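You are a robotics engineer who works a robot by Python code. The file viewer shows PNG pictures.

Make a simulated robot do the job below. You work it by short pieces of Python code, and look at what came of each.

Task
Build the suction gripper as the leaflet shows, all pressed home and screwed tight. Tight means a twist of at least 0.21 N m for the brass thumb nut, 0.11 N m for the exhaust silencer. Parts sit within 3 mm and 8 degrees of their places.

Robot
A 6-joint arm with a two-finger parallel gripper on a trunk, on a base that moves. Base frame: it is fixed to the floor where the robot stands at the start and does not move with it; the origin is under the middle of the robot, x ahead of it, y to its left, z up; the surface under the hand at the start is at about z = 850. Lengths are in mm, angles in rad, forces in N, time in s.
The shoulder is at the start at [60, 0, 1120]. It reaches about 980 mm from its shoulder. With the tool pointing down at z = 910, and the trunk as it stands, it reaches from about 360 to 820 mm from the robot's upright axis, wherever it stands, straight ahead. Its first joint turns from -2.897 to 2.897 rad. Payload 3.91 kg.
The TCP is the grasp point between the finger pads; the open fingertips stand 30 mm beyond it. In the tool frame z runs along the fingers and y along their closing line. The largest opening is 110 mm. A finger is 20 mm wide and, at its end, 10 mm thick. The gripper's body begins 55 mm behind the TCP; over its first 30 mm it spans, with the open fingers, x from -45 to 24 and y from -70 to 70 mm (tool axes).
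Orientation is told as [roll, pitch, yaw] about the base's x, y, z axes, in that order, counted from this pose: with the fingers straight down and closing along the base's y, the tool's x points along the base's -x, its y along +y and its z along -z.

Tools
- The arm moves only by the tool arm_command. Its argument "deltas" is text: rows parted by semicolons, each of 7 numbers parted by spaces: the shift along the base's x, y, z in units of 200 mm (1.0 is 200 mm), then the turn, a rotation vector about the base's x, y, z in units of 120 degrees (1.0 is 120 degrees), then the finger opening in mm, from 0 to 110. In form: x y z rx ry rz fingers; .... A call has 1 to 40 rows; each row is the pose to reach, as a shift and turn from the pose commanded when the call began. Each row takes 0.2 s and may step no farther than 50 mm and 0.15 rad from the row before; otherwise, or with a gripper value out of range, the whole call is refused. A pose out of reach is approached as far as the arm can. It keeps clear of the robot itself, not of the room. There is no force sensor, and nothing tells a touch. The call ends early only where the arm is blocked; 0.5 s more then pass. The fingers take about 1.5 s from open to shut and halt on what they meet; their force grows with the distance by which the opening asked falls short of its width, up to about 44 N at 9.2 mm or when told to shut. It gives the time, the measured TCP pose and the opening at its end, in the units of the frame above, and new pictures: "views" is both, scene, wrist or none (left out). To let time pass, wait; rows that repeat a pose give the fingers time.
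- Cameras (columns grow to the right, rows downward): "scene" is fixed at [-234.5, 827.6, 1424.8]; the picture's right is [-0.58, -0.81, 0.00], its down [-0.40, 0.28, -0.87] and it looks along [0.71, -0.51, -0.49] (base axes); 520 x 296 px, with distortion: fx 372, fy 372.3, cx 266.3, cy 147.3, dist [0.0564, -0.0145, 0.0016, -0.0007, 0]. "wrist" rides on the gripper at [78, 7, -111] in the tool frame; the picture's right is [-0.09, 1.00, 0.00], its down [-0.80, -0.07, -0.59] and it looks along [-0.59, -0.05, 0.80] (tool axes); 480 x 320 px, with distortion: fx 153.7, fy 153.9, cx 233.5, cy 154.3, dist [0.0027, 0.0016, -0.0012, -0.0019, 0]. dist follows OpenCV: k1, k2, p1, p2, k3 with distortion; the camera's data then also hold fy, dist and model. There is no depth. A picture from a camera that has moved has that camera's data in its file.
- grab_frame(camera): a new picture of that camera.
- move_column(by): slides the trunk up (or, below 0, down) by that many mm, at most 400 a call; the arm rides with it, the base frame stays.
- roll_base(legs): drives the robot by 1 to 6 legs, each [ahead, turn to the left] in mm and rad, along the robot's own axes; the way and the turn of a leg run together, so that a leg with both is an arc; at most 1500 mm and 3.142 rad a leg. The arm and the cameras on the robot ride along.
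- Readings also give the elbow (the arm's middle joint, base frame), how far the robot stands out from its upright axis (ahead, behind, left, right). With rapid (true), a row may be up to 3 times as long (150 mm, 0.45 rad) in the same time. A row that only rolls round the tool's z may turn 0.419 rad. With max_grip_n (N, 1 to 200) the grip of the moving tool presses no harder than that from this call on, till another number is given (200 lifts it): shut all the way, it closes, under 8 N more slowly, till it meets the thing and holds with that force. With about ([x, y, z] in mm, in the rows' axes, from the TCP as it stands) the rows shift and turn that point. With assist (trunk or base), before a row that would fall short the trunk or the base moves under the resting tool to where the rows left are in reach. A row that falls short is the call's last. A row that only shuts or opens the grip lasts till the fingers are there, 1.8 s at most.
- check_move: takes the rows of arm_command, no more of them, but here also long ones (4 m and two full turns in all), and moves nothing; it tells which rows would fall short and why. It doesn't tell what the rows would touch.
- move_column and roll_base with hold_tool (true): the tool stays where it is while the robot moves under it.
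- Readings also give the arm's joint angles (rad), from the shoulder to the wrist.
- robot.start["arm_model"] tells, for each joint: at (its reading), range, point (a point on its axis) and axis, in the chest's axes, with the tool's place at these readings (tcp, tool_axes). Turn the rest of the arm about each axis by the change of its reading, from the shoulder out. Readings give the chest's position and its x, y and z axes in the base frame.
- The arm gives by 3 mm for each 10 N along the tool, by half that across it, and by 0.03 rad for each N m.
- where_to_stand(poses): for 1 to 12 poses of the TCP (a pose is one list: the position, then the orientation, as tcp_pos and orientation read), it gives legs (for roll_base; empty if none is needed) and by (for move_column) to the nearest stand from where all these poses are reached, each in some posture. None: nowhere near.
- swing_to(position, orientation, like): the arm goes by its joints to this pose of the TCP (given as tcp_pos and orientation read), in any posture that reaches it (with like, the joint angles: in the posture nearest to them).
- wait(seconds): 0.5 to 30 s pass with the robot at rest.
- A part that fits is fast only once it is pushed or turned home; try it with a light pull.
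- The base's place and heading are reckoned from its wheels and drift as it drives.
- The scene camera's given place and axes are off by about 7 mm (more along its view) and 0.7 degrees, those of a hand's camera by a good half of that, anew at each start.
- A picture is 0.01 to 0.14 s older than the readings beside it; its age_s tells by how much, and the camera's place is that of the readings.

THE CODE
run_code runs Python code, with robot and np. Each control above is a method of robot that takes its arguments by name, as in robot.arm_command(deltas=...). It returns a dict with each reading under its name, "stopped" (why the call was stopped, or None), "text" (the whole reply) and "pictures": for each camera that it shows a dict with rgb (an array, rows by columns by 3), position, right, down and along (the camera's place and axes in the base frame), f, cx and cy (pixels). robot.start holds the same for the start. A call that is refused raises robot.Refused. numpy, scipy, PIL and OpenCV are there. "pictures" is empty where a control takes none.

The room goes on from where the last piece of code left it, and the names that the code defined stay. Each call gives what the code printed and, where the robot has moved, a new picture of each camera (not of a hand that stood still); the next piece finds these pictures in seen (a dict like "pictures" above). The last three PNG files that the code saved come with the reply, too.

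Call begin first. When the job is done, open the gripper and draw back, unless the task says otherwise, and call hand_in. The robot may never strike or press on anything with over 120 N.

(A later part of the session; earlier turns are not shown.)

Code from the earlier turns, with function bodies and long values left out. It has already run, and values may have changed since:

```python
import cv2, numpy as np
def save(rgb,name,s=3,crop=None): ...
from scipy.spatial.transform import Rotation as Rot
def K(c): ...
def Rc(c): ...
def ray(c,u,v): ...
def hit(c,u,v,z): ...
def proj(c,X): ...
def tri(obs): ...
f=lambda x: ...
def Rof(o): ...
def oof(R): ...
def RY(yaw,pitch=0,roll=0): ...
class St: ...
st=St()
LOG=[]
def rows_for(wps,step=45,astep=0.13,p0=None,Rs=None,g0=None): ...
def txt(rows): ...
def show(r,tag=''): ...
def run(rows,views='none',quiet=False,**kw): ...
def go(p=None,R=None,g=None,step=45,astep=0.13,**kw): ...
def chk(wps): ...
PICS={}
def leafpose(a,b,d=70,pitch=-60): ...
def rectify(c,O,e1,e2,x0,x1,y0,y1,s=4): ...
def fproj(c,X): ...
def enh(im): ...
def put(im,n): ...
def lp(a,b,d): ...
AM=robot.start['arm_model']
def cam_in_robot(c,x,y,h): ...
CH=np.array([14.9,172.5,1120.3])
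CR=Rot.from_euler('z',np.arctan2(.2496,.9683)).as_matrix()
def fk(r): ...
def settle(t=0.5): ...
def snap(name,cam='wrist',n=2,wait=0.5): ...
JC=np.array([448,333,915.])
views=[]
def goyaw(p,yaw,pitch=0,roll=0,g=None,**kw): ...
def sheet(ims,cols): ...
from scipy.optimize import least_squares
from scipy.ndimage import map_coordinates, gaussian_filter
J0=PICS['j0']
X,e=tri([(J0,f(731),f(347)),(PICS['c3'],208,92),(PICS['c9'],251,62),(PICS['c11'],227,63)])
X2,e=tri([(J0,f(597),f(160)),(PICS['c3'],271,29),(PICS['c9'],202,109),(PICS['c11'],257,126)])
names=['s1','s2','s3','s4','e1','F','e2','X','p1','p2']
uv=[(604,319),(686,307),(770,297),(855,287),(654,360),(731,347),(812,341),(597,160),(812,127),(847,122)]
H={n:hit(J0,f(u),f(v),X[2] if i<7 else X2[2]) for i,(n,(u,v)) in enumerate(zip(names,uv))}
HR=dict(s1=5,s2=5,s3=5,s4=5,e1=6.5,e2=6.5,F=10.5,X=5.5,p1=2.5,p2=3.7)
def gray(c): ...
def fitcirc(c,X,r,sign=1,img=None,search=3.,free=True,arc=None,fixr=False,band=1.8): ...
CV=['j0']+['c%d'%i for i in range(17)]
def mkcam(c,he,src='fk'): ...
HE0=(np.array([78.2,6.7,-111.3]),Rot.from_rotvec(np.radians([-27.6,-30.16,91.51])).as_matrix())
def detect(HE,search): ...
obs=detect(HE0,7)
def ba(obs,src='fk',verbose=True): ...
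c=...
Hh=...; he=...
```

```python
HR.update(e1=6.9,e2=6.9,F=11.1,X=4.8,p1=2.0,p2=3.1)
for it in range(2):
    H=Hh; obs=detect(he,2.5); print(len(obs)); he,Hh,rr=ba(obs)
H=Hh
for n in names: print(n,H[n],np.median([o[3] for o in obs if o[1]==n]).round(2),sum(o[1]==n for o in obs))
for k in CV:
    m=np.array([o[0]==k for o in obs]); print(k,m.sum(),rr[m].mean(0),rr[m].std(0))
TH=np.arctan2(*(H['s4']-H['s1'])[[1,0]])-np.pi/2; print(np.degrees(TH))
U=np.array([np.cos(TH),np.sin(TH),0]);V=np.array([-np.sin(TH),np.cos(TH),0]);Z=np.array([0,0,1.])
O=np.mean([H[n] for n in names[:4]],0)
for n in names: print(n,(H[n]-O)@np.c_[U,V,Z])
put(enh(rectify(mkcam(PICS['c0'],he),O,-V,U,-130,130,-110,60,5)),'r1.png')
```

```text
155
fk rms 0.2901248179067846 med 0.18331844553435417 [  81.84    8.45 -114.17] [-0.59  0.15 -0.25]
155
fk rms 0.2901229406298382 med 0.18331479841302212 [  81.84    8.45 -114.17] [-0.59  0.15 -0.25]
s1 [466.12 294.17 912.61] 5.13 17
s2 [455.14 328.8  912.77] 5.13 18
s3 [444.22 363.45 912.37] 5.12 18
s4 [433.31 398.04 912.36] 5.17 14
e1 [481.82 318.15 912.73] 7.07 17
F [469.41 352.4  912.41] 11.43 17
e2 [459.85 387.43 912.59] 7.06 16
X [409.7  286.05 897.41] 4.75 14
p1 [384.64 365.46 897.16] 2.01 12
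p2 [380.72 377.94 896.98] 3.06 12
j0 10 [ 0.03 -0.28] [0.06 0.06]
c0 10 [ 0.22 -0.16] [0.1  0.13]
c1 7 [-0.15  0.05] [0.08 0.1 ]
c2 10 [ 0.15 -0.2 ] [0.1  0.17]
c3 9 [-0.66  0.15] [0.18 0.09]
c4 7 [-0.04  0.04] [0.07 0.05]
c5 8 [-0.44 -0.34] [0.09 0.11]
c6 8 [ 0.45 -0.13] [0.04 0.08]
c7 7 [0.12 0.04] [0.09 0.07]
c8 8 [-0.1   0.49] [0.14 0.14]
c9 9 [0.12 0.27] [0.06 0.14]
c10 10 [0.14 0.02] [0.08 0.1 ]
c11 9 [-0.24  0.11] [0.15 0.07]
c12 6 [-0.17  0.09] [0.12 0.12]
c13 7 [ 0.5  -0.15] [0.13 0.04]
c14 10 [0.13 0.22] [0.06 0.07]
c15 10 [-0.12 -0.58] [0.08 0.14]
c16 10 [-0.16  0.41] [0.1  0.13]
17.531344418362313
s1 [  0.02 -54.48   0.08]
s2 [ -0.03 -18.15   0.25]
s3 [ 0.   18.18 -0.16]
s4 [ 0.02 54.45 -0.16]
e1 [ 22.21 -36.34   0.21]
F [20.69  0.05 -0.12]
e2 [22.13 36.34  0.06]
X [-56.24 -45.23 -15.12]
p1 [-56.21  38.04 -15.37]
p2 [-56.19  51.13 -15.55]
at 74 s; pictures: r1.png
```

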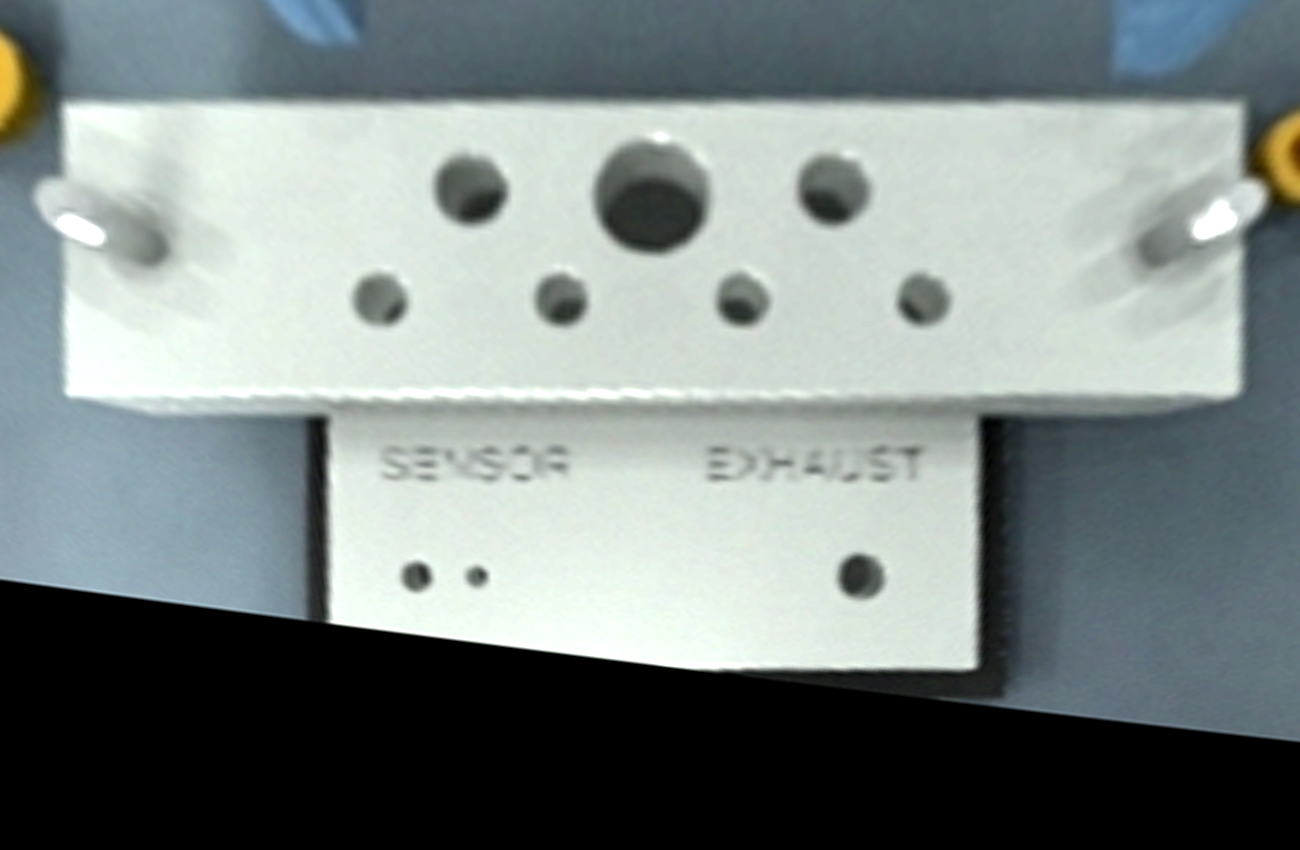

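```python
HE=he
def cam(k): return mkcam(PICS[k],HE)
def look(name,p,R,n=3,s=3,crop=(0,0,480,200),fn=None):
    go(p,R,quiet=True); c=snap(name,n=n)
    if fn: save(enh(c['rgb']),fn,s,crop)
    return cam(name)
JY=np.degrees(TH)
go([430,450,1060],RY(15))
look('k0',[400,640,1020],RY(15),fn='r1.png')
look('k1',[345,640,1000],RY(15,-35),fn='r2.png')
go([380,560,1040],RY(15),quiet=True)
look('k2',[400,620,1020],RY(105),fn='r3.png')
```

```text
t 75.2 p [429.1, 450.3, 1061.2] err [-0.9  0.3  1.2] o [ 0.   -0.17 15.13] g 109.8
at 84 s; pictures: scene, wrist, r1.png, r2.png, r3.png
```

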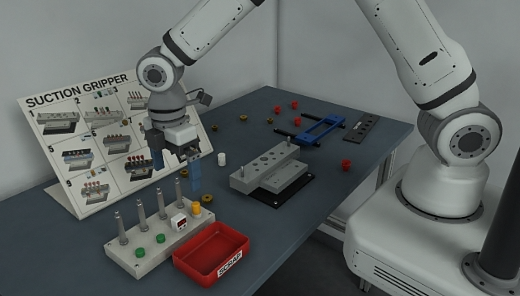

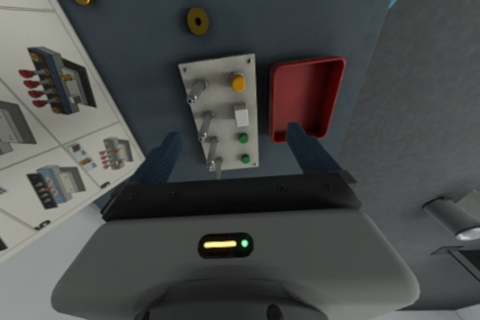

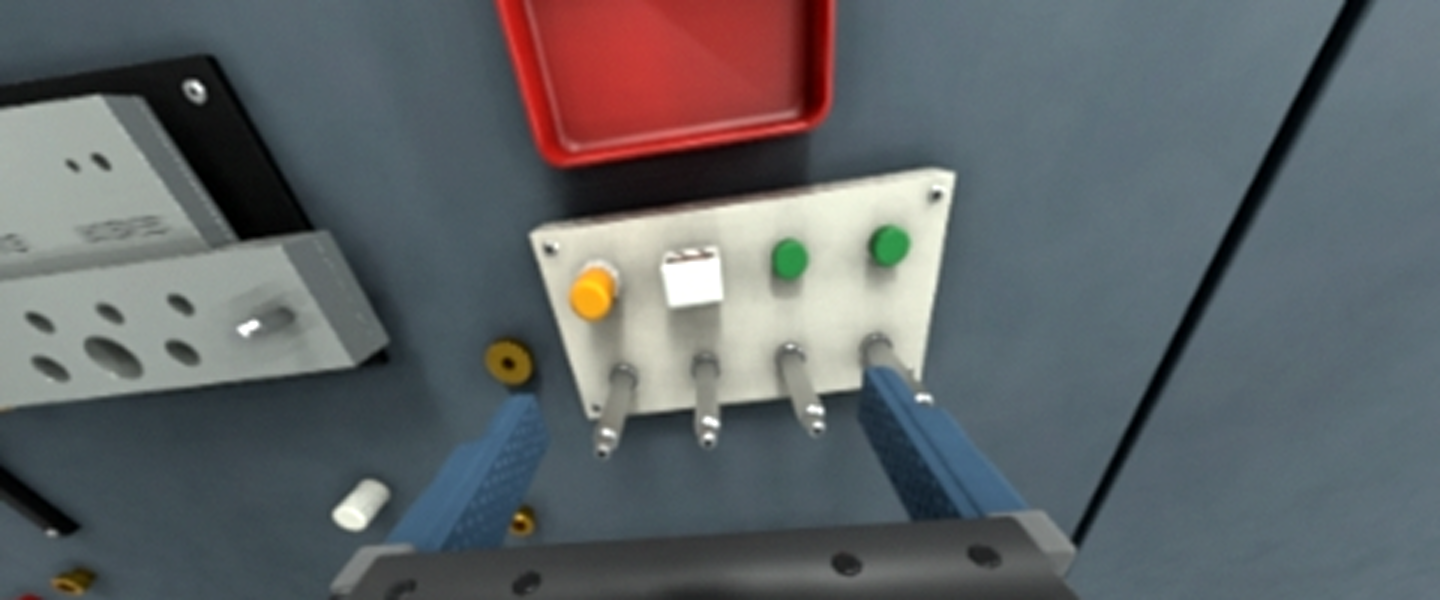

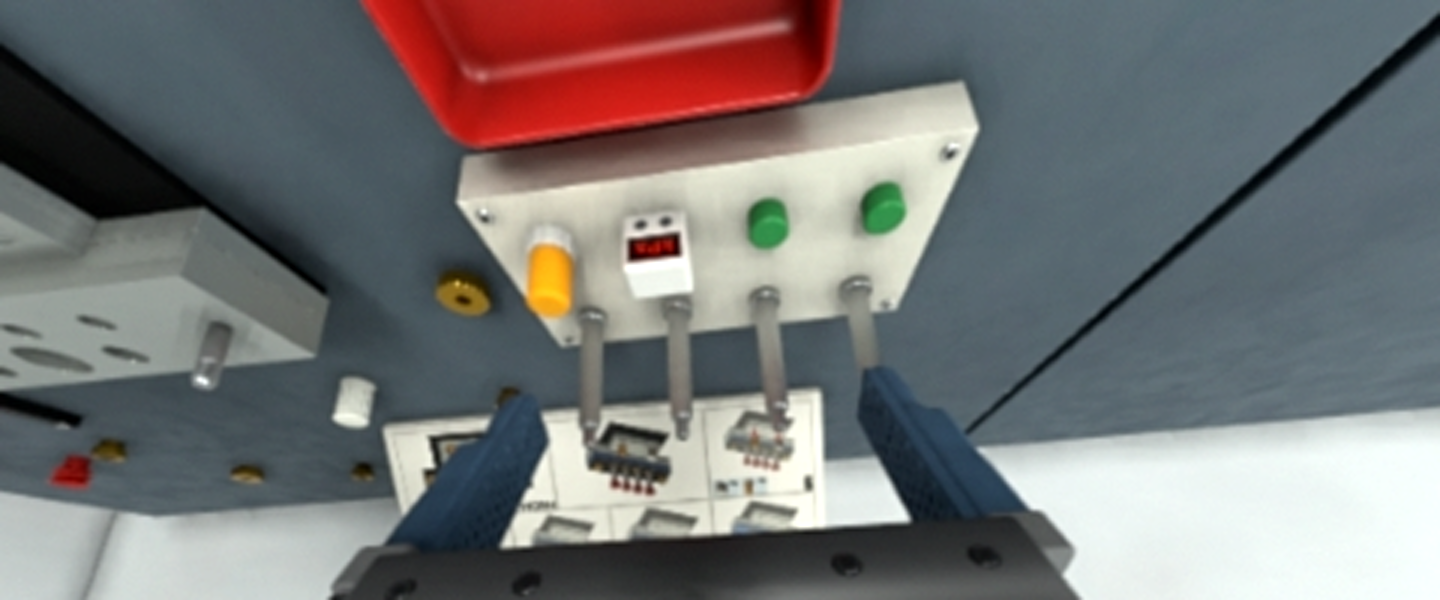

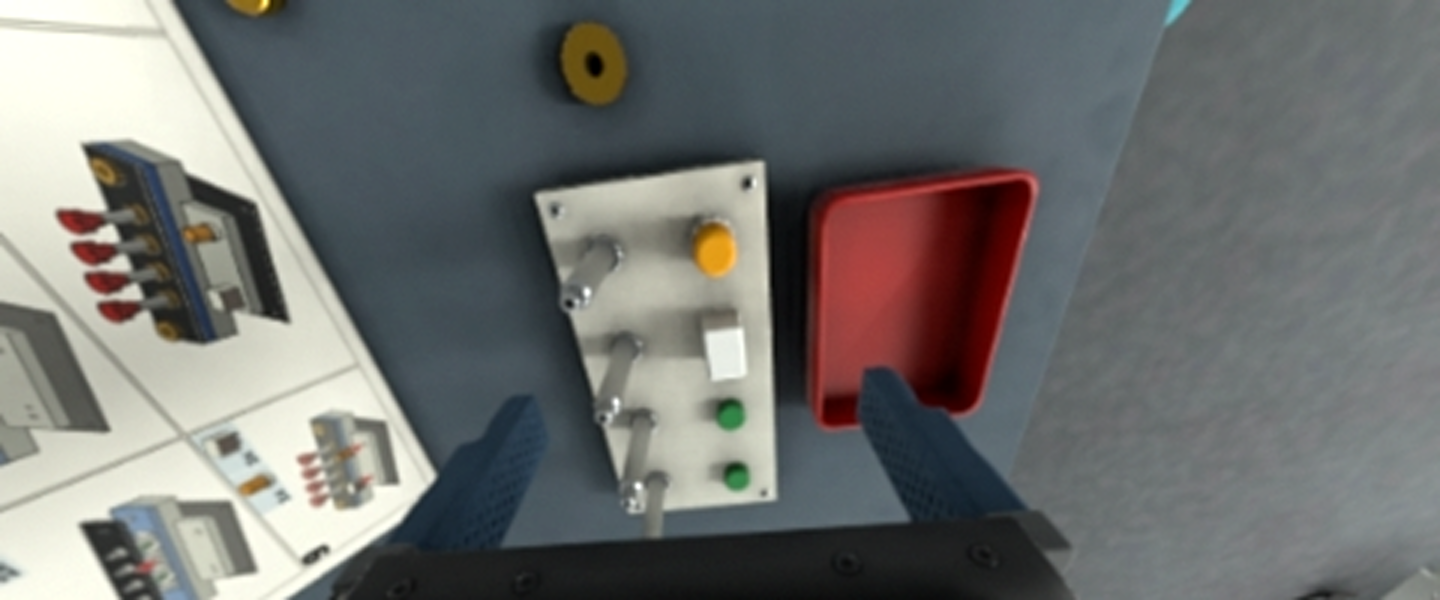

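```python
def T3(*a): 
    X,e=tri([(cam(k),f(u),f(v)) for k,u,v in a]); return X,e
for n,a in dict(c1=[('k0',531,238),('k1',459,203),('k2',764,161)],c2=[('k0',955,176),('k1',978,125),('k2',777,499)],c3=[('k0',591,418),('k1',563,347),('k2',535,194)],
  g1=[('k0',790,260),('k1',768,230),('k2',730,415)],g2=[('k0',891,247),('k1',884,214),('k2',736,479)],sil=[('k0',592,298),('k1',549,300),('k2',714,256)],
  t1=[('k0',602,452),('k1',588,442),('k2',569,302)],t2=[('k0',709,442),('k1',683,436),('k2',605,418)],t3=[('k0',818,431),('k1',779,426),('k2',632,505)],
  nut=[('k0',508,363),('k1',463,298),('k2',595,64)]).items():
    print(n,*T3(*a))
RC=T3(('k0',531,238),('k1',459,203),('k2',764,161))[0]; RC2=T3(('k0',955,176),('k1',978,125),('k2',777,499))[0]
RV=RC2-RC;RV[2]=0;RV/=np.linalg.norm(RV);RU=np.cross(RV,Z);print(RV,RU,np.degrees(np.arctan2(RU[1],RU[0])))
def grid(im,x0,x1,y0,y1,s,step=10,col=(0,255,255)):
    im=im.copy()
    for x in np.arange(np.ceil(x0/step)*step,x1,step):
        X=int(round((x-x0)*s)); cv2.line(im,(X,0),(X,8),col,1); cv2.putText(im,'%d'%x,(X-10,20),0,.36,col,1)
        for y in np.arange(np.ceil(y0/step)*step,y1,step): cv2.circle(im,(X,int(round((y1-y)*s))),1,col,-1)
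    for y in np.arange(np.ceil(y0/step)*step,y1,step):
        Y=int(round((y1-y)*s)); cv2.putText(im,'%d'%y,(0,Y+4),0,.36,col,1)
    return im
def rect(k,O,e1,e2,x0,x1,y0,y1,s=6,step=10):
    c=cam(k) if isinstance(k,str) else k
    return grid(enh(rectify(c,np.array(O,float),e1,e2,x0,x1,y0,y1,s)),x0,x1,y0,y1,s,step)
put(rect('k0',RC,-RV,RU,-220,10,-10,125),'r1.png')
```

```text
c1 [382.08 549.96 877.92] [[-0.2, -1.6], [0.4, 0.9], [-0.9, -0.3]]
c2 [318.1  750.18 877.13] [[0.1, -1.8], [0.8, 1.5], [-0.6, -0.5]]
c3 [486.14 583.32 878.66] [[-0.4, -0.4], [0.3, 0.1], [-0.4, 0.1]]
g1 [368.38 681.8  885.65] [[-0.1, -0.4], [0.4, 0.3], [-0.2, -0.2]]
g2 [353.22 730.49 885.51] [[0.1, -0.5], [0.6, 0.7], [-0.1, -0.5]]
sil [397.69 586.77 909.94] [[-0.4, -0.2], [1.0, 0.3], [0.2, -0.6]]
t1 [452.41 602.48 957.31] [[-0.1, -0.7], [0.6, 0.5], [-0.4, -0.7]]
t2 [436.29 651.15 958.87] [[-0.3, -0.9], [0.4, 0.5], [-0.6, -0.2]]
t3 [420.23 698.92 959.55] [[-0.1, -1.5], [0.8, 1.2], [-0.8, -0.7]]
nut [462.16 529.27 865.85] [[-0.1, -0.8], [0.6, 0.5], [-0.5, -0.7]]
[-0.3   0.95  0.  ] [ 0.95  0.3  -0.  ] 17.72186883015925
at 84 s; pictures: r1.png
```

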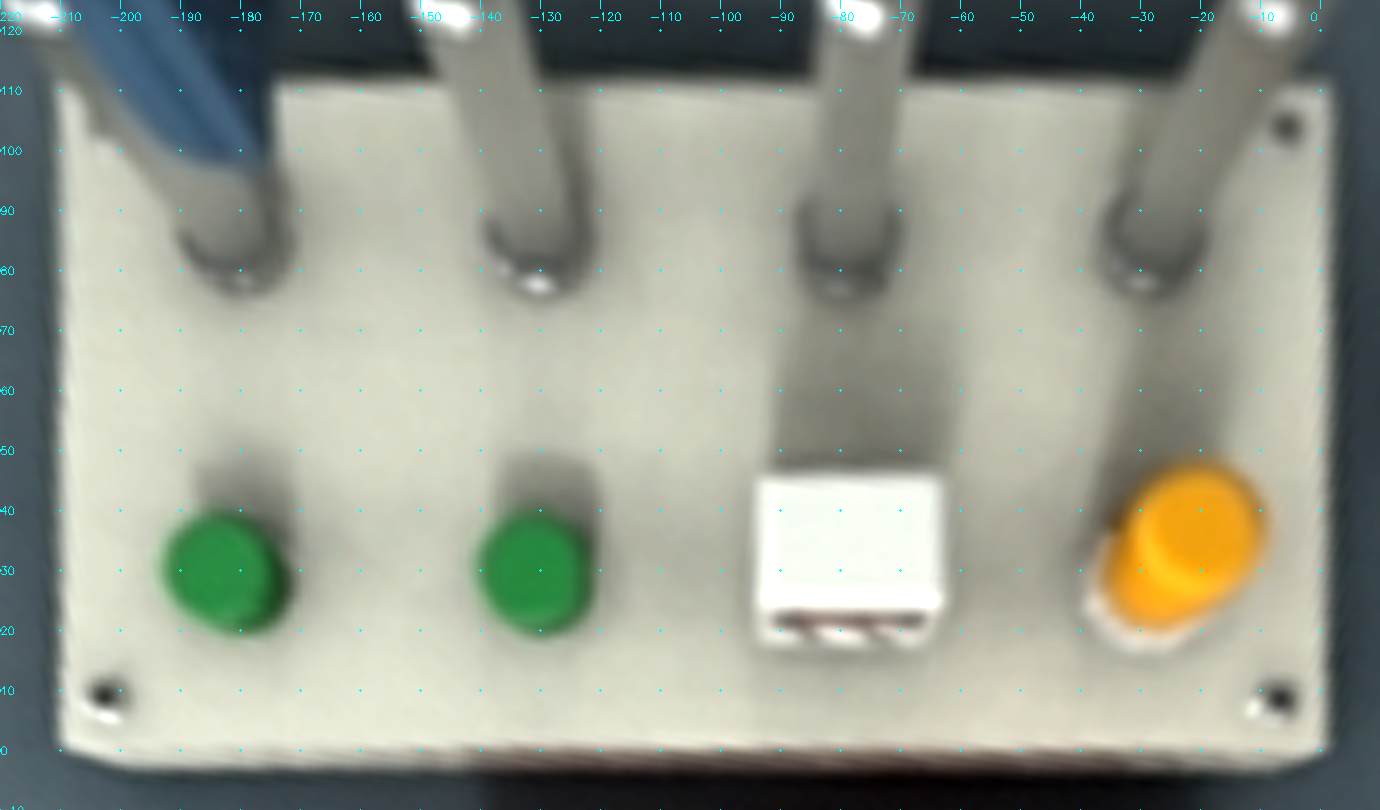

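```python
go([430,480,1060],RY(60),quiet=True)
vs=[(105,-30,0,60,1000),(105,-15,0,100,1060),(60,-30,0,50,1000),(17,-30,0,40,1000),(17,-40,0,60,1010),(17,0,0,120,1130),(17,20,0,-30,1000),(17,0,28,40,1010),(17,0,-28,40,1010),(-72,-30,0,60,1000),(-72,15,0,0,1000),(-72,0,0,110,1110)]
for i,(yaw,pitch,roll,d,z) in enumerate(vs):
    R=RY(yaw,pitch,roll); xh=RY(yaw)[:,0]
    p=np.array([*(O-20*U)[:2],z])-d*xh*(1 if pitch>=0 else 0)-R[:,2]*[1,1,0]*(z-912)*0.5
    go(p,R,quiet=True); snap('d%d'%i,n=2); CV.append('d%d'%i)
put(sheet([PICS['d%d'%i]['rgb'][:200] for i in range(len(vs))],3),'w.png')
CV+=['k0','k1']
for it in range(2):
    obs=detect(HE,2.5); print(len(obs)); HE,H,rr=ba(obs)
for k in CV:
    m=np.array([o[0]==k for o in obs]); 
    if m.sum(): print(k,m.sum(),rr[m].mean(0),rr[m].std(0))
for n in names: print(n,H[n])
```

```text
267
fk rms 0.2980793928447767 med 0.18322218737492335 [  79.25    7.8  -113.34] [ 0.08  0.15 -0.03]
265
fk rms 0.29858031512461647 med 0.18095672726736467 [  79.25    7.77 -113.38] [ 0.08  0.15 -0.02]
j0 10 [ 0.07 -0.14] [0.07 0.07]
c0 10 [ 0.21 -0.22] [0.05 0.15]
c1 7 [-0.33  0.24] [0.09 0.1 ]
c2 10 [ 0.18 -0.25] [0.11 0.15]
c3 9 [-0.63  0.07] [0.17 0.1 ]
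c4 7 [-0.   -0.04] [0.05 0.05]
c5 8 [-0.35 -0.34] [0.09 0.15]
c6 8 [0.36 0.  ] [0.06 0.07]
c7 7 [0.25 0.26] [0.1  0.05]
c8 8 [-0.1   0.47] [0.2  0.15]
c9 9 [0.17 0.25] [0.09 0.15]
c10 10 [ 0.22 -0.01] [0.11 0.1 ]
c11 9 [-0.14  0.13] [0.07 0.06]
c12 6 [-0.28  0.3 ] [0.09 0.09]
c13 7 [ 0.36 -0.98] [0.1  0.09]
c14 10 [-0.03  0.4 ] [0.1  0.14]
c15 10 [ 0.01 -0.71] [0.06 0.15]
c16 10 [-0.16  0.38] [0.16 0.12]
d0 10 [ 0.14 -0.05] [0.04 0.1 ]
d1 10 [-0.17  0.31] [0.03 0.07]
d2 10 [-0.07  0.02] [0.07 0.04]
d3 10 [-0.26  0.12] [0.06 0.06]
d4 10 [ 0.24 -0.16] [0.06 0.09]
d5 9 [-0.04 -0.21] [0.08 0.05]
d6 1 [ 0.01 -0.09] [0. 0.]
d7 10 [-0.02  0.3 ] [0.03 0.1 ]
d8 9 [0.06 0.11] [0.08 0.07]
d9 8 [-0.15  0.14] [0.11 0.1 ]
d10 5 [ 0.21 -0.65] [0.06 0.13]
d11 7 [-0.26 -0.28] [0.04 0.05]
k0 8 [-0.03 -0.33] [0.09 0.11]
k1 3 [0.7  0.19] [0.11 0.02]
s1 [465.86 294.44 912.76]
s2 [455.1  328.79 912.62]
s3 [444.4  363.19 912.46]
s4 [433.63 397.55 912.43]
e1 [481.52 318.15 912.74]
F [469.3 352.1 912.6]
e2 [459.96 386.9  912.6 ]
X [409.68 286.3  896.69]
p1 [384.93 365.54 896.42]
p2 [381.04 378.02 896.31]
at 112 s; pictures: scene, wrist, w.png
```

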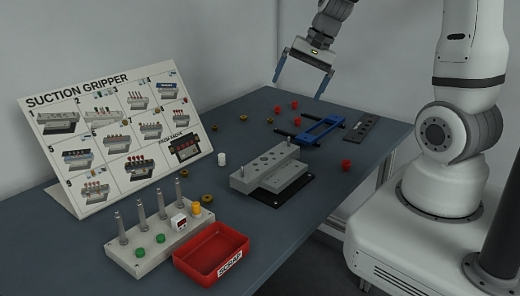

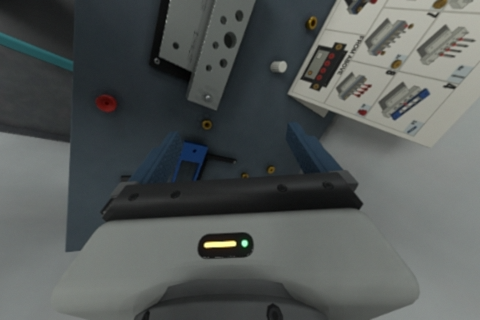

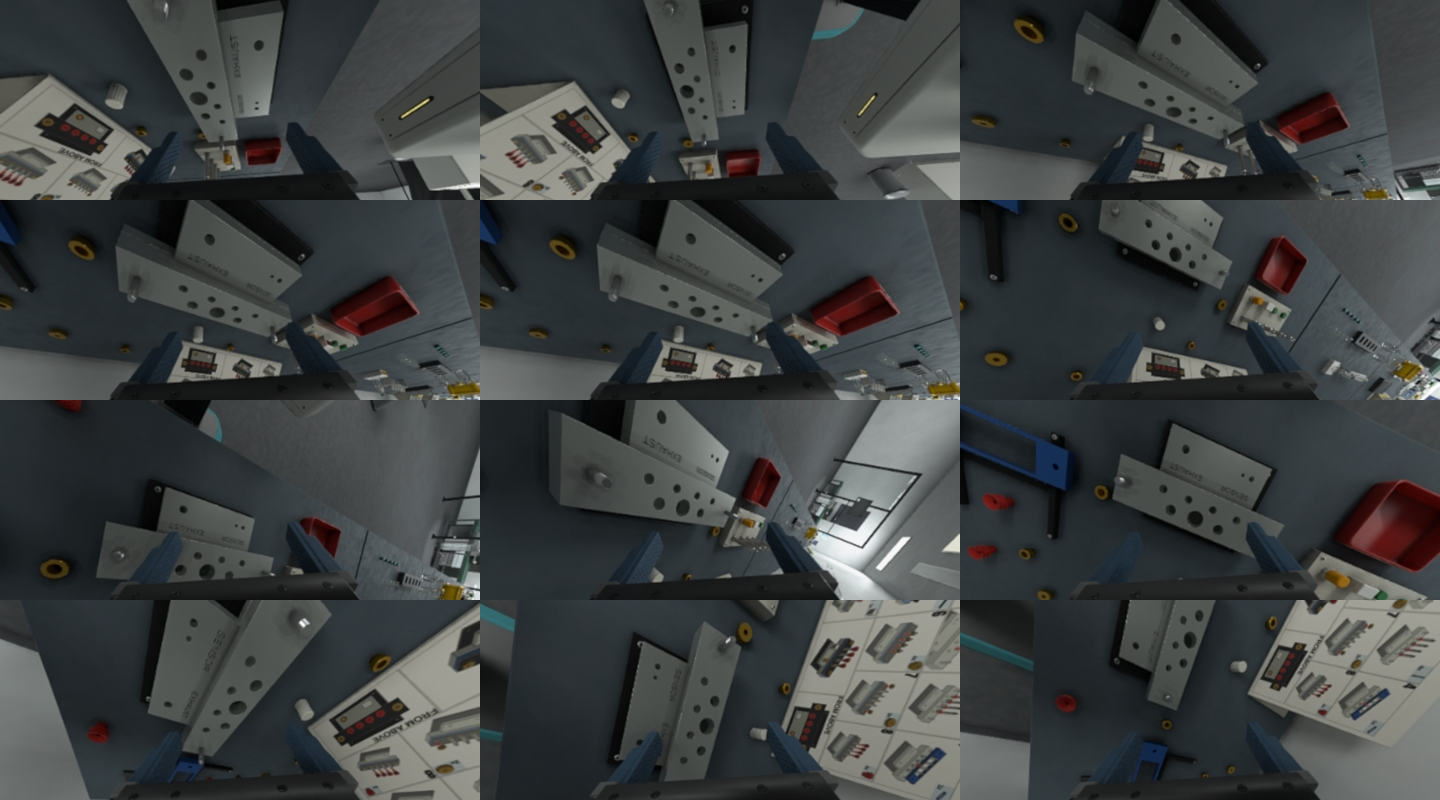

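```python
for p,R,r in LOG[-14:]:
    pf,Rf=fk(r); print(p,pf-p,np.degrees(Rot.from_matrix(Rf@R.T).as_rotvec()),r['joint angles'],r['trunk travel left (down, up)'])
print(LOG[-9][2]['text']); print(LOG[-9][2].keys()); print(LOG[-8][2]['text'])
print(st.last['text'])
```

```text
[ 400.  620. 1020.] [-0.44 -0.73  0.24] [0.02 0.15 0.45] [-0.67, 0.546, 0.0, 1.751, 0.003, 0.846, -0.92] [-545.0, 65.0]
[ 430.  480. 1060.] [-0.46 -0.02  1.18] [ 0.29 -0.03  0.11] [-0.433, 0.321, 0.0, 1.991, 0.005, 0.826, -0.367] [-545.0, 65.0]
[ 436.32  318.84 1000.  ] [-0.98 -1.47  0.34] [ 0.63 -0.    0.05] [0.178, 0.361, 0.0, 2.271, 0.785, 0.787, -2.403] [-545.0, 65.0]
[ 435.59  321.59 1060.  ] [-0.25 -1.12 -0.16] [-0.14 -0.03 -0.1 ] [0.037, 0.18, 0.0, 2.227, 0.372, 0.782, -1.887] [-545.0, 65.0]
[ 419.63  321.04 1000.  ] [-0.94 -0.94  0.49] [ 0.31 -0.    0.06] [0.108, 0.208, 0.0, 2.536, 1.449, 0.412, -2.269] [-545.0, 65.0]
[ 409.59  333.66 1000.  ] [  8.62 -11.28   0.49] [ 0.14 -0.16 36.16] [0.07, 0.192, 0.0, 2.562, 1.616, 0.349, -2.292] [-545.0, 65.0]
[ 400.51  330.88 1010.  ] [18.69 -9.   -8.32] [-5.73  8.07 36.24] [0.073, 0.19, 0.0, 2.559, 1.6, 0.351, -2.281] [-545.0, 65.0]
[ 545.39  375.17 1130.  ] [18.68 -7.17 -9.1 ] [16.93 15.24 29.45] [0.01, 0.513, 0.0, 1.546, 0.29, 1.367, -0.675] [-545.0, 65.0]
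[ 416.33  335.72 1000.  ] [20.04 -6.68 -7.56] [25.51 17.67 20.46] [0.019, 0.592, 0.0, 1.925, 0.279, 1.258, -0.7] [-545.0, 65.0]
[ 475.61  329.79 1010.  ] [17.88 -7.04 -7.91] [21.35  0.91 30.49] [0.225, 0.63, 0.0, 1.897, 0.688, 1.255, -1.297] [-545.0, 65.0]
[ 462.16  373.78 1010.  ] [17.93 -7.38 -8.02] [13.26 26.81 21.98] [-0.222, 0.504, 0.0, 1.922, -0.157, 0.988, -0.183] [-545.0, 65.0]
[ 423.83  361.01 1000.  ] [18.21 -8.07 -8.22] [10.22 -0.24 36.29] [-0.33, 0.291, 0.0, 2.377, -0.96, 0.396, 2.115] [-545.0, 65.0]
[ 434.15  329.26 1000.  ] [18.54 -8.09 -7.58] [ 17.45 -23.49  22.95] [0.188, 0.337, 0.0, 2.388, 1.248, 0.595, -0.284] [-545.0, 65.0]
[ 464.62  235.47 1110.  ] [18.79 -8.27 -7.97] [ 15.55 -16.98  29.56] [0.326, 0.087, 0.0, 2.234, 0.555, 0.703, 0.253] [-545.0, 65.0]
t: 92.9
tcp_pos: [419.1, 322.6, 1000.4]
orientation: [0.005, -0.528, 0.925]
grip_width: 109.8
joint angles: [0.07, 0.192, 0.0, 2.562, 1.616, 0.349, -2.292]
elbow: [183.2, 208.4, 1505.6]
out of reach, approached as far as the arm can: row 2 (row 2: joint 3 at its end (1 is at the shoulder); short by 4.0 mm and 0.122 rad)
joints allow a turn about the tool's z of: [5.236, -0.698]
trunk travel left (down, up): [-545.0, 65.0]
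robot x, y, heading: [10.7, 172.6, 0.249]
stands out: [487.0, 260.0, 263.0, 263.0]
chest position: [15.3, 172.3, 1119.8]
chest axes: [[0.9684, 0.2496, -0.0003], [-0.2496, 0.9684, 0.0002], [0.0003, -0.0002, 1.0]]
dict_keys(['stopped', 'text', 't', 'tcp_pos', 'orientation', 'grip_width', 'joint angles', 'elbow', 'out of reach, approached as far as the arm can', "joints allow a turn about the tool's z of", 'trunk travel left (down, up)', 'robot x, y, heading', 'stands out', 'chest position', 'chest axes'])
t: 93.8
tcp_pos: [419.0, 321.7, 1000.9]
orientation: [0.002, -0.528, 0.929]
grip_width: 109.8
joint angles: [0.073, 0.19, 0.0, 2.559, 1.6, 0.351, -2.281]
elbow: [182.8, 205.1, 1504.0]
out of reach, approached as far as the arm can: row 1 (row 1: joint 3 at its end (1 is at the shoulder); short by 7.0 mm and 0.087 rad)
joints allow a turn about the tool's z of: [5.236, -0.698]
trunk travel left (down, up): [-545.0, 65.0]
robot x, y, heading: [10.7, 172.6, 0.249]
stands out: [488.0, 260.0, 263.0, 263.0]
chest position: [15.0, 172.5, 1119.8]
chest axes: [[0.9684, 0.2496, -0.0001], [-0.2496, 0.9684, 0.0], [0.0, 0.0, 1.0]]
t: 112.2
tcp_pos: [483.1, 228.4, 1101.4]
orientation: [0.394, 0.064, -0.724]
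grip_width: 109.8
joint angles: [0.325, 0.089, 0.0, 2.232, 0.557, 0.703, 0.255]
elbow: [146.4, 185.5, 1514.2]
trunk travel left (down, up): [-545.0, 65.0]
robot x, y, heading: [10.7, 172.6, 0.249]
stands out: [533.0, 260.0, 263.0, 263.0]
chest position: [15.1, 172.6, 1119.8]
chest axes: [[0.9684, 0.2496, -0.0001], [-0.2496, 0.9684, 0.0], [0.0001, 0.0001, 1.0]]
at 112 s; pictures: none, as the robot has not moved
```

```python
def resync(n):
    L=LOG[-n:]; dp=np.mean([fk(r)[0]-p for p,R,r in L],0); D=Rot.from_matrix(np.array([R.T@fk(r)[1] for p,R,r in L])).mean().as_matrix()
    st.p=st.p+dp; st.R=st.R@D; print('resync',dp,np.degrees(Rot.from_matrix(D).as_rotvec()))
resync(7)
class Halt(Exception): pass
def run(rows,views='none',quiet=True,tol=6,**kw):
    r=None
    while rows:
        ch=rows[:40];rows=rows[40:]
        for i,(p,R,g) in enumerate(ch):
            if Rot.from_matrix(R@st.R.T).magnitude()>2.9:
                rows=ch[i:]+rows; ch=ch[:i]; break
        r=robot.arm_command(deltas=txt(ch),views=views if not rows else 'none',**kw)
        st.p,st.R,st.g=ch[-1][0].copy(),ch[-1][1].copy(),ch[-1][2]; st.last=r
        LOG.append((st.p.copy(),st.R.copy(),{k:v for k,v in r.items() if k!='pictures'}))
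        extra=[k for k in r if k not in KNOWN]
        pf,Rf=fk(r)
        if r['stopped'] or any('reach' in k for k in extra):
            print('HALT',r['text']); st.p,st.R=pf,Rf; raise Halt('stopped')
        if extra: print('EXTRA',{k:r[k] for k in extra})
        if r['trunk travel left (down, up)']!=TRUNK: print('TRUNK MOVED',r['trunk travel left (down, up)'],r['chest position']); raise Halt('trunk')
        if np.linalg.norm(pf-st.p)>tol or Rot.from_matrix(Rf@st.R.T).magnitude()>.06*tol/6:
            print('DEVIATION',pf-st.p,np.degrees(Rot.from_matrix(Rf@st.R.T).as_rotvec())); raise Halt('dev')
    if not quiet: show()
    return r
TRUNK=[-545.0,65.0]
KNOWN=set(robot.start.keys())|{"joints allow a turn about the tool's z of"}
def show(tag=''):
    r=st.last; pf,Rf=fk(r)
    print(tag,'t',r['t'],'fk',pf,'err',pf-st.p,'rot',np.degrees(Rot.from_matrix(Rf@st.R.T).as_rotvec()),'g',r['grip_width'])
def go(p=None,R=None,g=None,step=45,astep=0.13,**kw):
    return run(rows_for([(p,R,g)],step,astep),**kw)
go([500,250,1080],RY(15),quiet=False)
settle(); show()
# how do small corrections behave?
for d in [(0.5,0,0),(0.5,0,0),(0.5,0,0),(-0.5,0,0),(-0.5,0,0),(-.5,0,0),(0,0.5,0),(0,.5,0),(0,-.5,0),(0,-.5,0),(0,0,-.5),(0,0,-.5),(0,0,-.5),(0,0,.5),(0,0,.5)]:
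    go(st.p+d); a=fk(st.last)[0]; settle(); print(st.p,a,fk(st.last)[0],st.last['tcp_pos'])
```

```text
resync [18.58 -7.53 -8.05] [-20.79   9.44 -29.5 ]
 t 114.6 fk [ 499.4   249.99 1079.23] err [-0.6  -0.01 -0.77] rot [-0.08 -0.05  0.34] g 109.8
 t 115.1 fk [ 500.11  250.41 1078.97] err [ 0.11  0.41 -1.03] rot [ 0.01 -0.04  0.27] g 109.8
[ 500.5  250.  1080. ] [ 500.11  250.41 1078.97] [ 500.11  250.41 1078.97] [499.3, 249.5, 1078.7]
[ 501.  250. 1080.] [ 500.98  249.66 1078.71] [ 500.98  249.66 1078.71] [500.1, 247.9, 1079.2]
[ 501.5  250.  1080. ] [ 501.24  250.57 1078.58] [ 501.24  250.57 1078.58] [501.9, 250.0, 1078.6]
[ 501.  250. 1080.] [ 500.31  250.44 1078.97] [ 500.31  250.44 1078.97] [500.4, 250.1, 1077.9]
[ 500.5  250.  1080. ] [ 500.31  250.44 1078.97] [ 500.23  250.42 1078.11] [500.4, 250.1, 1077.9]
[ 500.  250. 1080.] [ 500.23  250.42 1078.11] [ 500.23  250.42 1078.11] [500.4, 250.1, 1077.9]
[ 500.   250.5 1080. ] [ 500.94  250.53 1079.58] [ 500.94  250.53 1079.58] [501.0, 250.4, 1079.5]
[ 500.  251. 1080.] [ 499.72  250.78 1079.84] [ 499.72  250.78 1079.84] [498.4, 251.1, 1080.9]
[ 500.   250.5 1080. ] [ 500.31  249.56 1079.84] [ 500.31  249.56 1079.84] [500.1, 248.6, 1078.8]
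[ 500.  250. 1080.] [ 500.31  249.56 1079.84] [ 500.31  249.56 1079.84] [500.1, 248.5, 1078.9]
[ 500.   250.  1079.5] [ 500.31  249.56 1079.84] [ 500.31  249.56 1079.84] [500.1, 248.5, 1078.8]
[ 500.  250. 1079.] [ 500.44  249.58 1078.97] [ 500.44  249.58 1078.97] [500.2, 249.7, 1079.5]
[ 500.   250.  1078.5] [ 500.44  249.58 1078.97] [ 500.76  249.63 1078.11] [500.4, 249.8, 1079.1]
[ 500.  250. 1079.] [ 500.35  249.57 1078.11] [ 500.35  249.57 1078.11] [500.6, 249.8, 1079.8]
[ 500.   250.  1079.5] [ 500.35  249.57 1078.11] [ 500.35  249.57 1078.11] [500.6, 249.8, 1079.7]
at 129 s; pictures: scene, wrist
```

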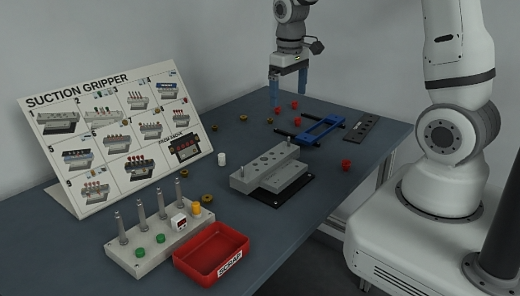

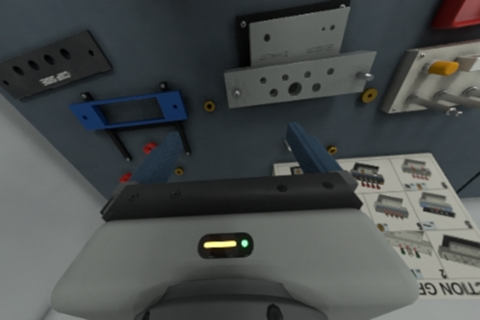

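```python
TH=np.arctan2(*(H['s4']-H['s1'])[[1,0]])-np.pi/2; JY=np.degrees(TH); print(JY)
U=np.array([np.cos(TH),np.sin(TH),0]);V=np.array([-np.sin(TH),np.cos(TH),0]); O=np.mean([H[n] for n in names[:4]],0); B=np.c_[U,V,Z]
for n in names: print(n,(H[n]-O)@B,np.median([o[3] for o in obs if o[1]==n]).round(2))
def J(u,v,z): return np.array([*(O+u*U+v*V)[:2],z])
def seen_off(c,use=names):
    d=[]
    for n in use:
        u,v=fproj(c,H[n])[0]
        if not(10<u<470 and 12<v<150): continue
        Xc,r,rms,q=fitcirc(c,H[n],HR[n],search=2.5)
        if rms<.4 and q>4 and abs(r-HR[n])<.8: d.append(Xc-H[n])
    return np.median(d,0),len(d)
go(J(10,0,975),RY(JY))
for d in [(0,0,0),(0.5,0,0),(0.5,0,0),(0.5,0,0),(-0.5,0,0),(-0.5,0,0),(-.5,0,0),(0,0.5,0),(0,.5,0),(0,-.5,0),(0,-.5,0),(0,0,20),(0,0,-20),(0,40,0),(0,-40,0),(0,-40,0),(0,40,0),(30,0,0),(-30,0,0)]:
    go(st.p+B@d); c=snap('tmp',n=1)
    print(d,'cmd',-seen_off(mkcam(c,HE,'cmd'))[0][:2]@B[:2,:2],'fk',-seen_off(mkcam(c,HE,'fk'))[0][:2]@B[:2,:2],(c['fk'][0]-st.p)@B)
```

```text
17.358275502414514
s1 [ -0.   -54.01   0.19] 5.06
s2 [ -0.02 -18.01   0.05] 5.0
s3 [ 0.03 18.01 -0.11] 5.0
s4 [-0.   54.01 -0.13] 5.07
e1 [ 22.02 -36.05   0.17] 6.97
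F [20.49 -0.    0.03] 11.3
e2 [21.96 36.    0.03] 6.96
X [-56.05 -45.01 -15.88] 4.74
p1 [-56.04  38.   -16.14] 2.01
p2 [-56.02  51.07 -16.25] 3.02
(0, 0, 0) cmd [ 1.38 -0.91] fk [ 0.   -0.05] [ 1.01 -0.72  0.03]
(0.5, 0, 0) cmd [ 0.89 -0.9 ] fk [-0.02 -0.05] [ 0.51 -0.72  0.03]
(0.5, 0, 0) cmd [ 1.02 -1.69] fk [-0.07 -0.07] [ 0.88 -1.48 -0.13]
(0.5, 0, 0) cmd [ 0.51 -1.69] fk [ 1.19 -0.04] [-0.62 -1.57 -0.58]
(-0.5, 0, 0) cmd [ 0.44 -0.88] fk [-0.57 -0.08] [ 0.51 -0.67  0.26]
(-0.5, 0, 0) cmd [ 0.17 -1.45] fk [0.3  0.32] [-0.21 -1.62 -0.43]
(-0.5, 0, 0) cmd [ 0.64 -1.44] fk [0.3  0.31] [ 0.29 -1.62 -0.43]
(0, 0.5, 0) cmd [ 0.67 -1.95] fk [0.33 0.31] [ 0.29 -2.12 -0.43]
(0, 0.5, 0) cmd [ 0.51 -1.63] fk [ 0.16 -0.55] [ 0.08 -0.96 -0.01]
(0, -0.5, 0) cmd [ 0.51 -1.14] fk [-0.01  0.26] [ 0.16 -1.29 -0.01]
(0, -0.5, 0) cmd [ 0.52 -0.63] fk [-0.01  0.25] [ 0.16 -0.79 -0.01]
(0, 0, 20) cmd [-0.14 -0.28] fk [-0.27 -0.08] [-0.7  -0.08  0.85]
(0, 0, -20) cmd [-0.47 -0.96] fk [0.67 0.14] [-1.33 -0.93 -0.08]
(0, 40, 0) cmd [-0.24  0.44] fk [ 0.32 -0.08] [-0.46  0.51  0.13]
(0, -40, 0) cmd [ 0.7  -0.95] fk [0.62 0.11] [-0.16 -1.12  0.67]
(0, -40, 0) cmd [0.41 0.94] fk [-0.77 -0.55] [0.66 1.26 1.21]
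(0, 40, 0) cmd [ 0.66 -0.41] fk [-0.05 -0.23] [ 0.05 -0.26  1.51]
(30, 0, 0) cmd [ 0.43 -0.65] fk [ 0.22 -0.07] [-0.22 -0.66  2.14]
(-30, 0, 0) cmd [ 2.21 -0.28] fk [-0.25 -0.22] [ 1.42 -0.14  2.43]
at 149 s; pictures: scene, wrist
```

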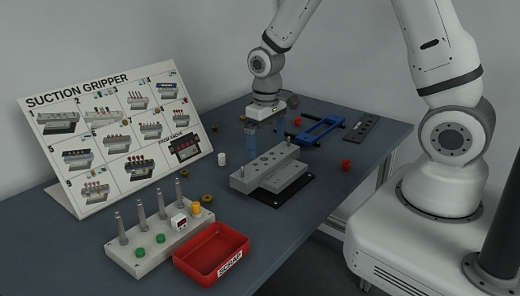

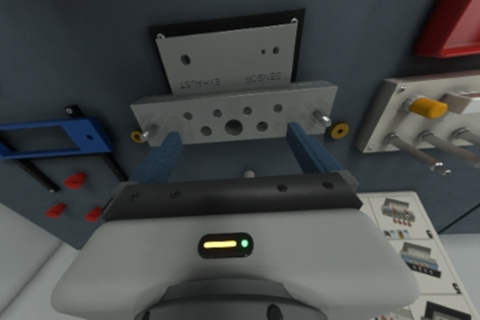

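```python
go([520,400,1030],RY(JY))
look('m0',[610,460,980],RY(JY),fn='r1.png')
go([620,330,1010])
look('m1',[780,240,980],RY(JY),fn='r2.png')
look('m2',[765,50,980],RY(JY),fn='r3.png')
```

```text
at 157 s; pictures: scene, wrist, r1.png, r2.png, r3.png
```

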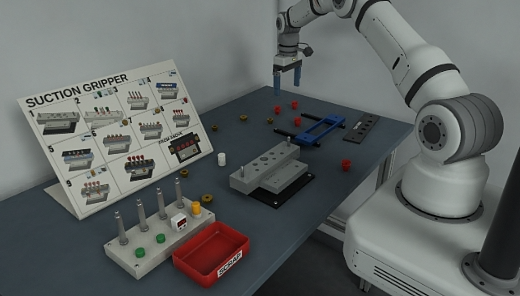

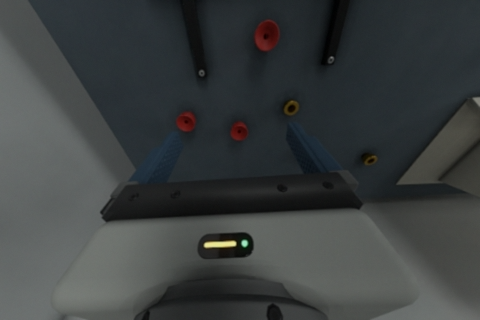

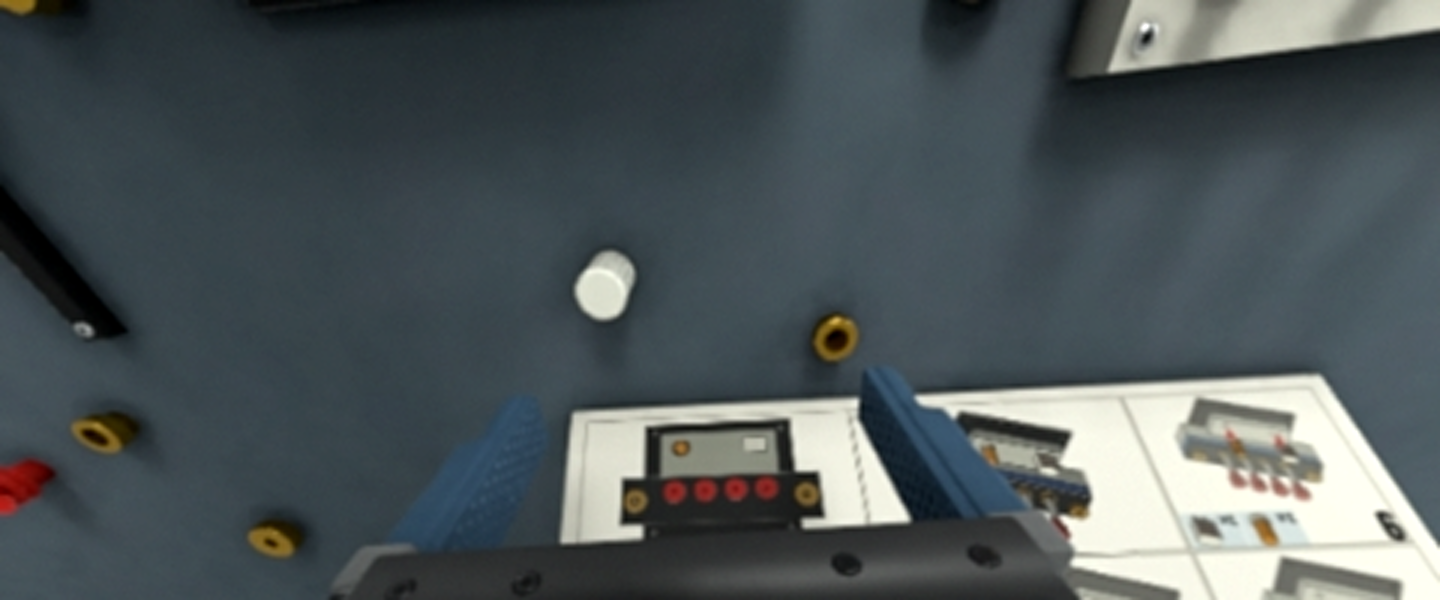

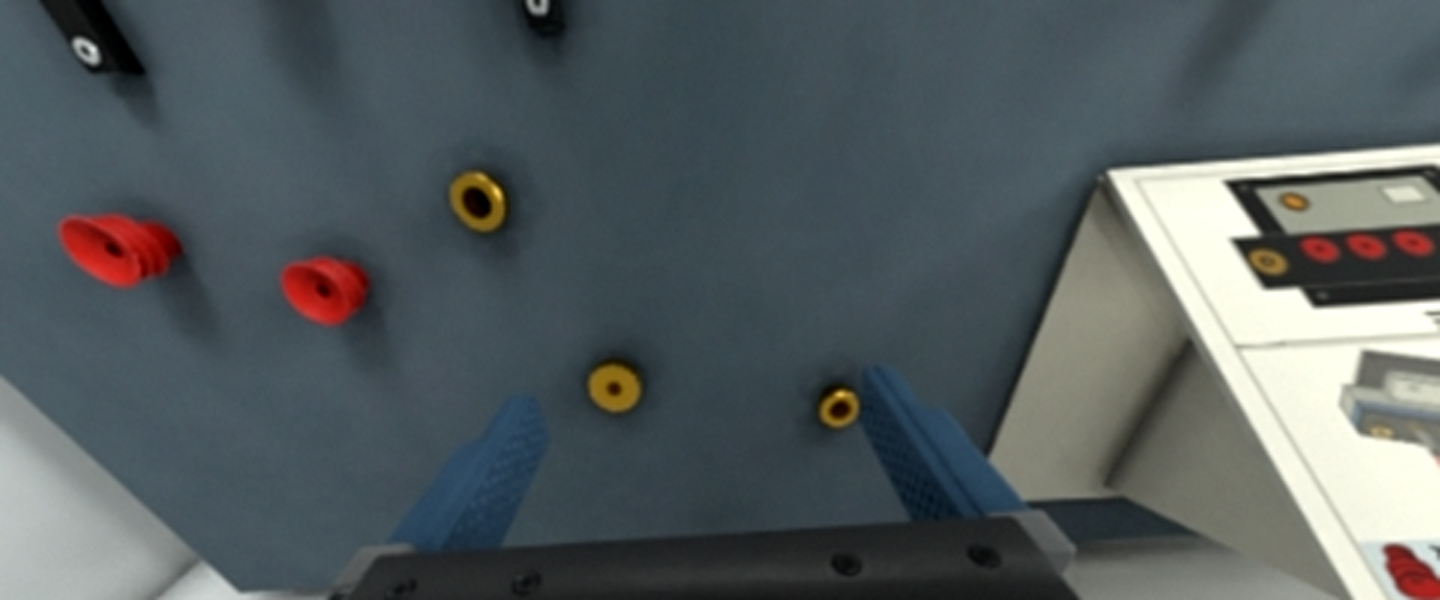

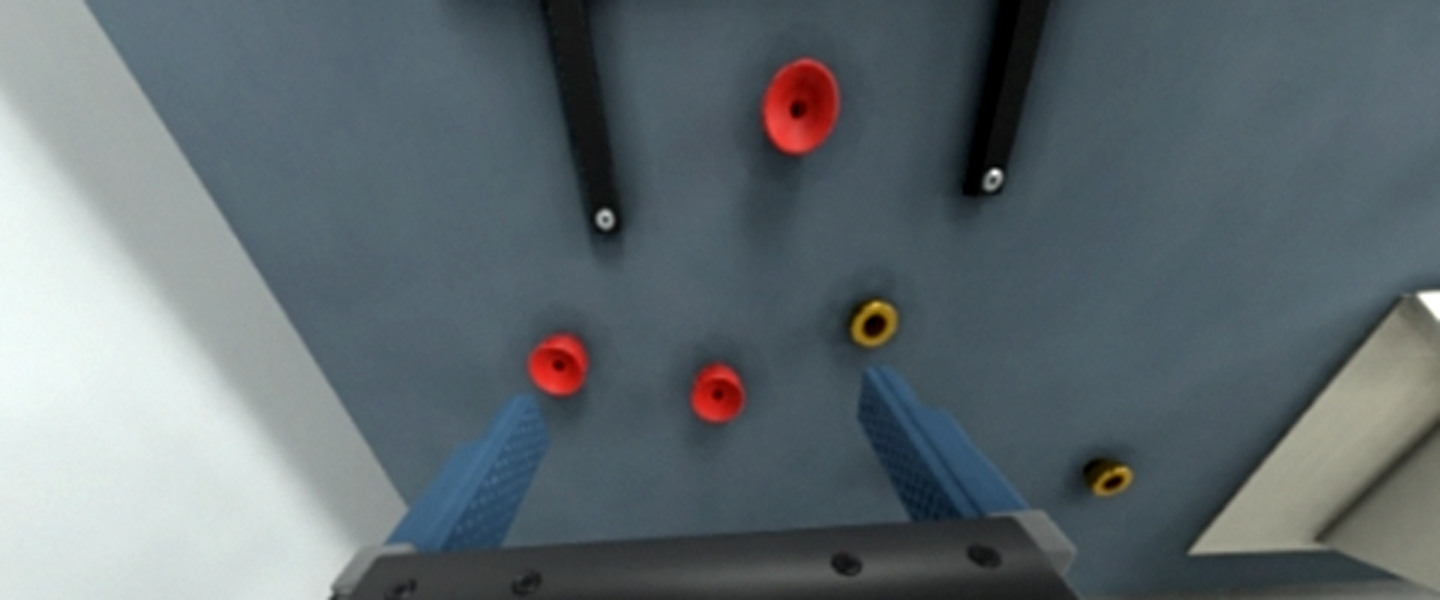

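```python
look('m3',[620,30,985],RY(JY),fn='r1.png')
look('m4',[525,-120,980],RY(JY),fn='r2.png')
go([500,60,1010])
look('m5',[440,150,1000],RY(JY),fn='r3.png')
```

```text
at 163 s; pictures: scene, wrist, r1.png, r2.png, r3.png
```

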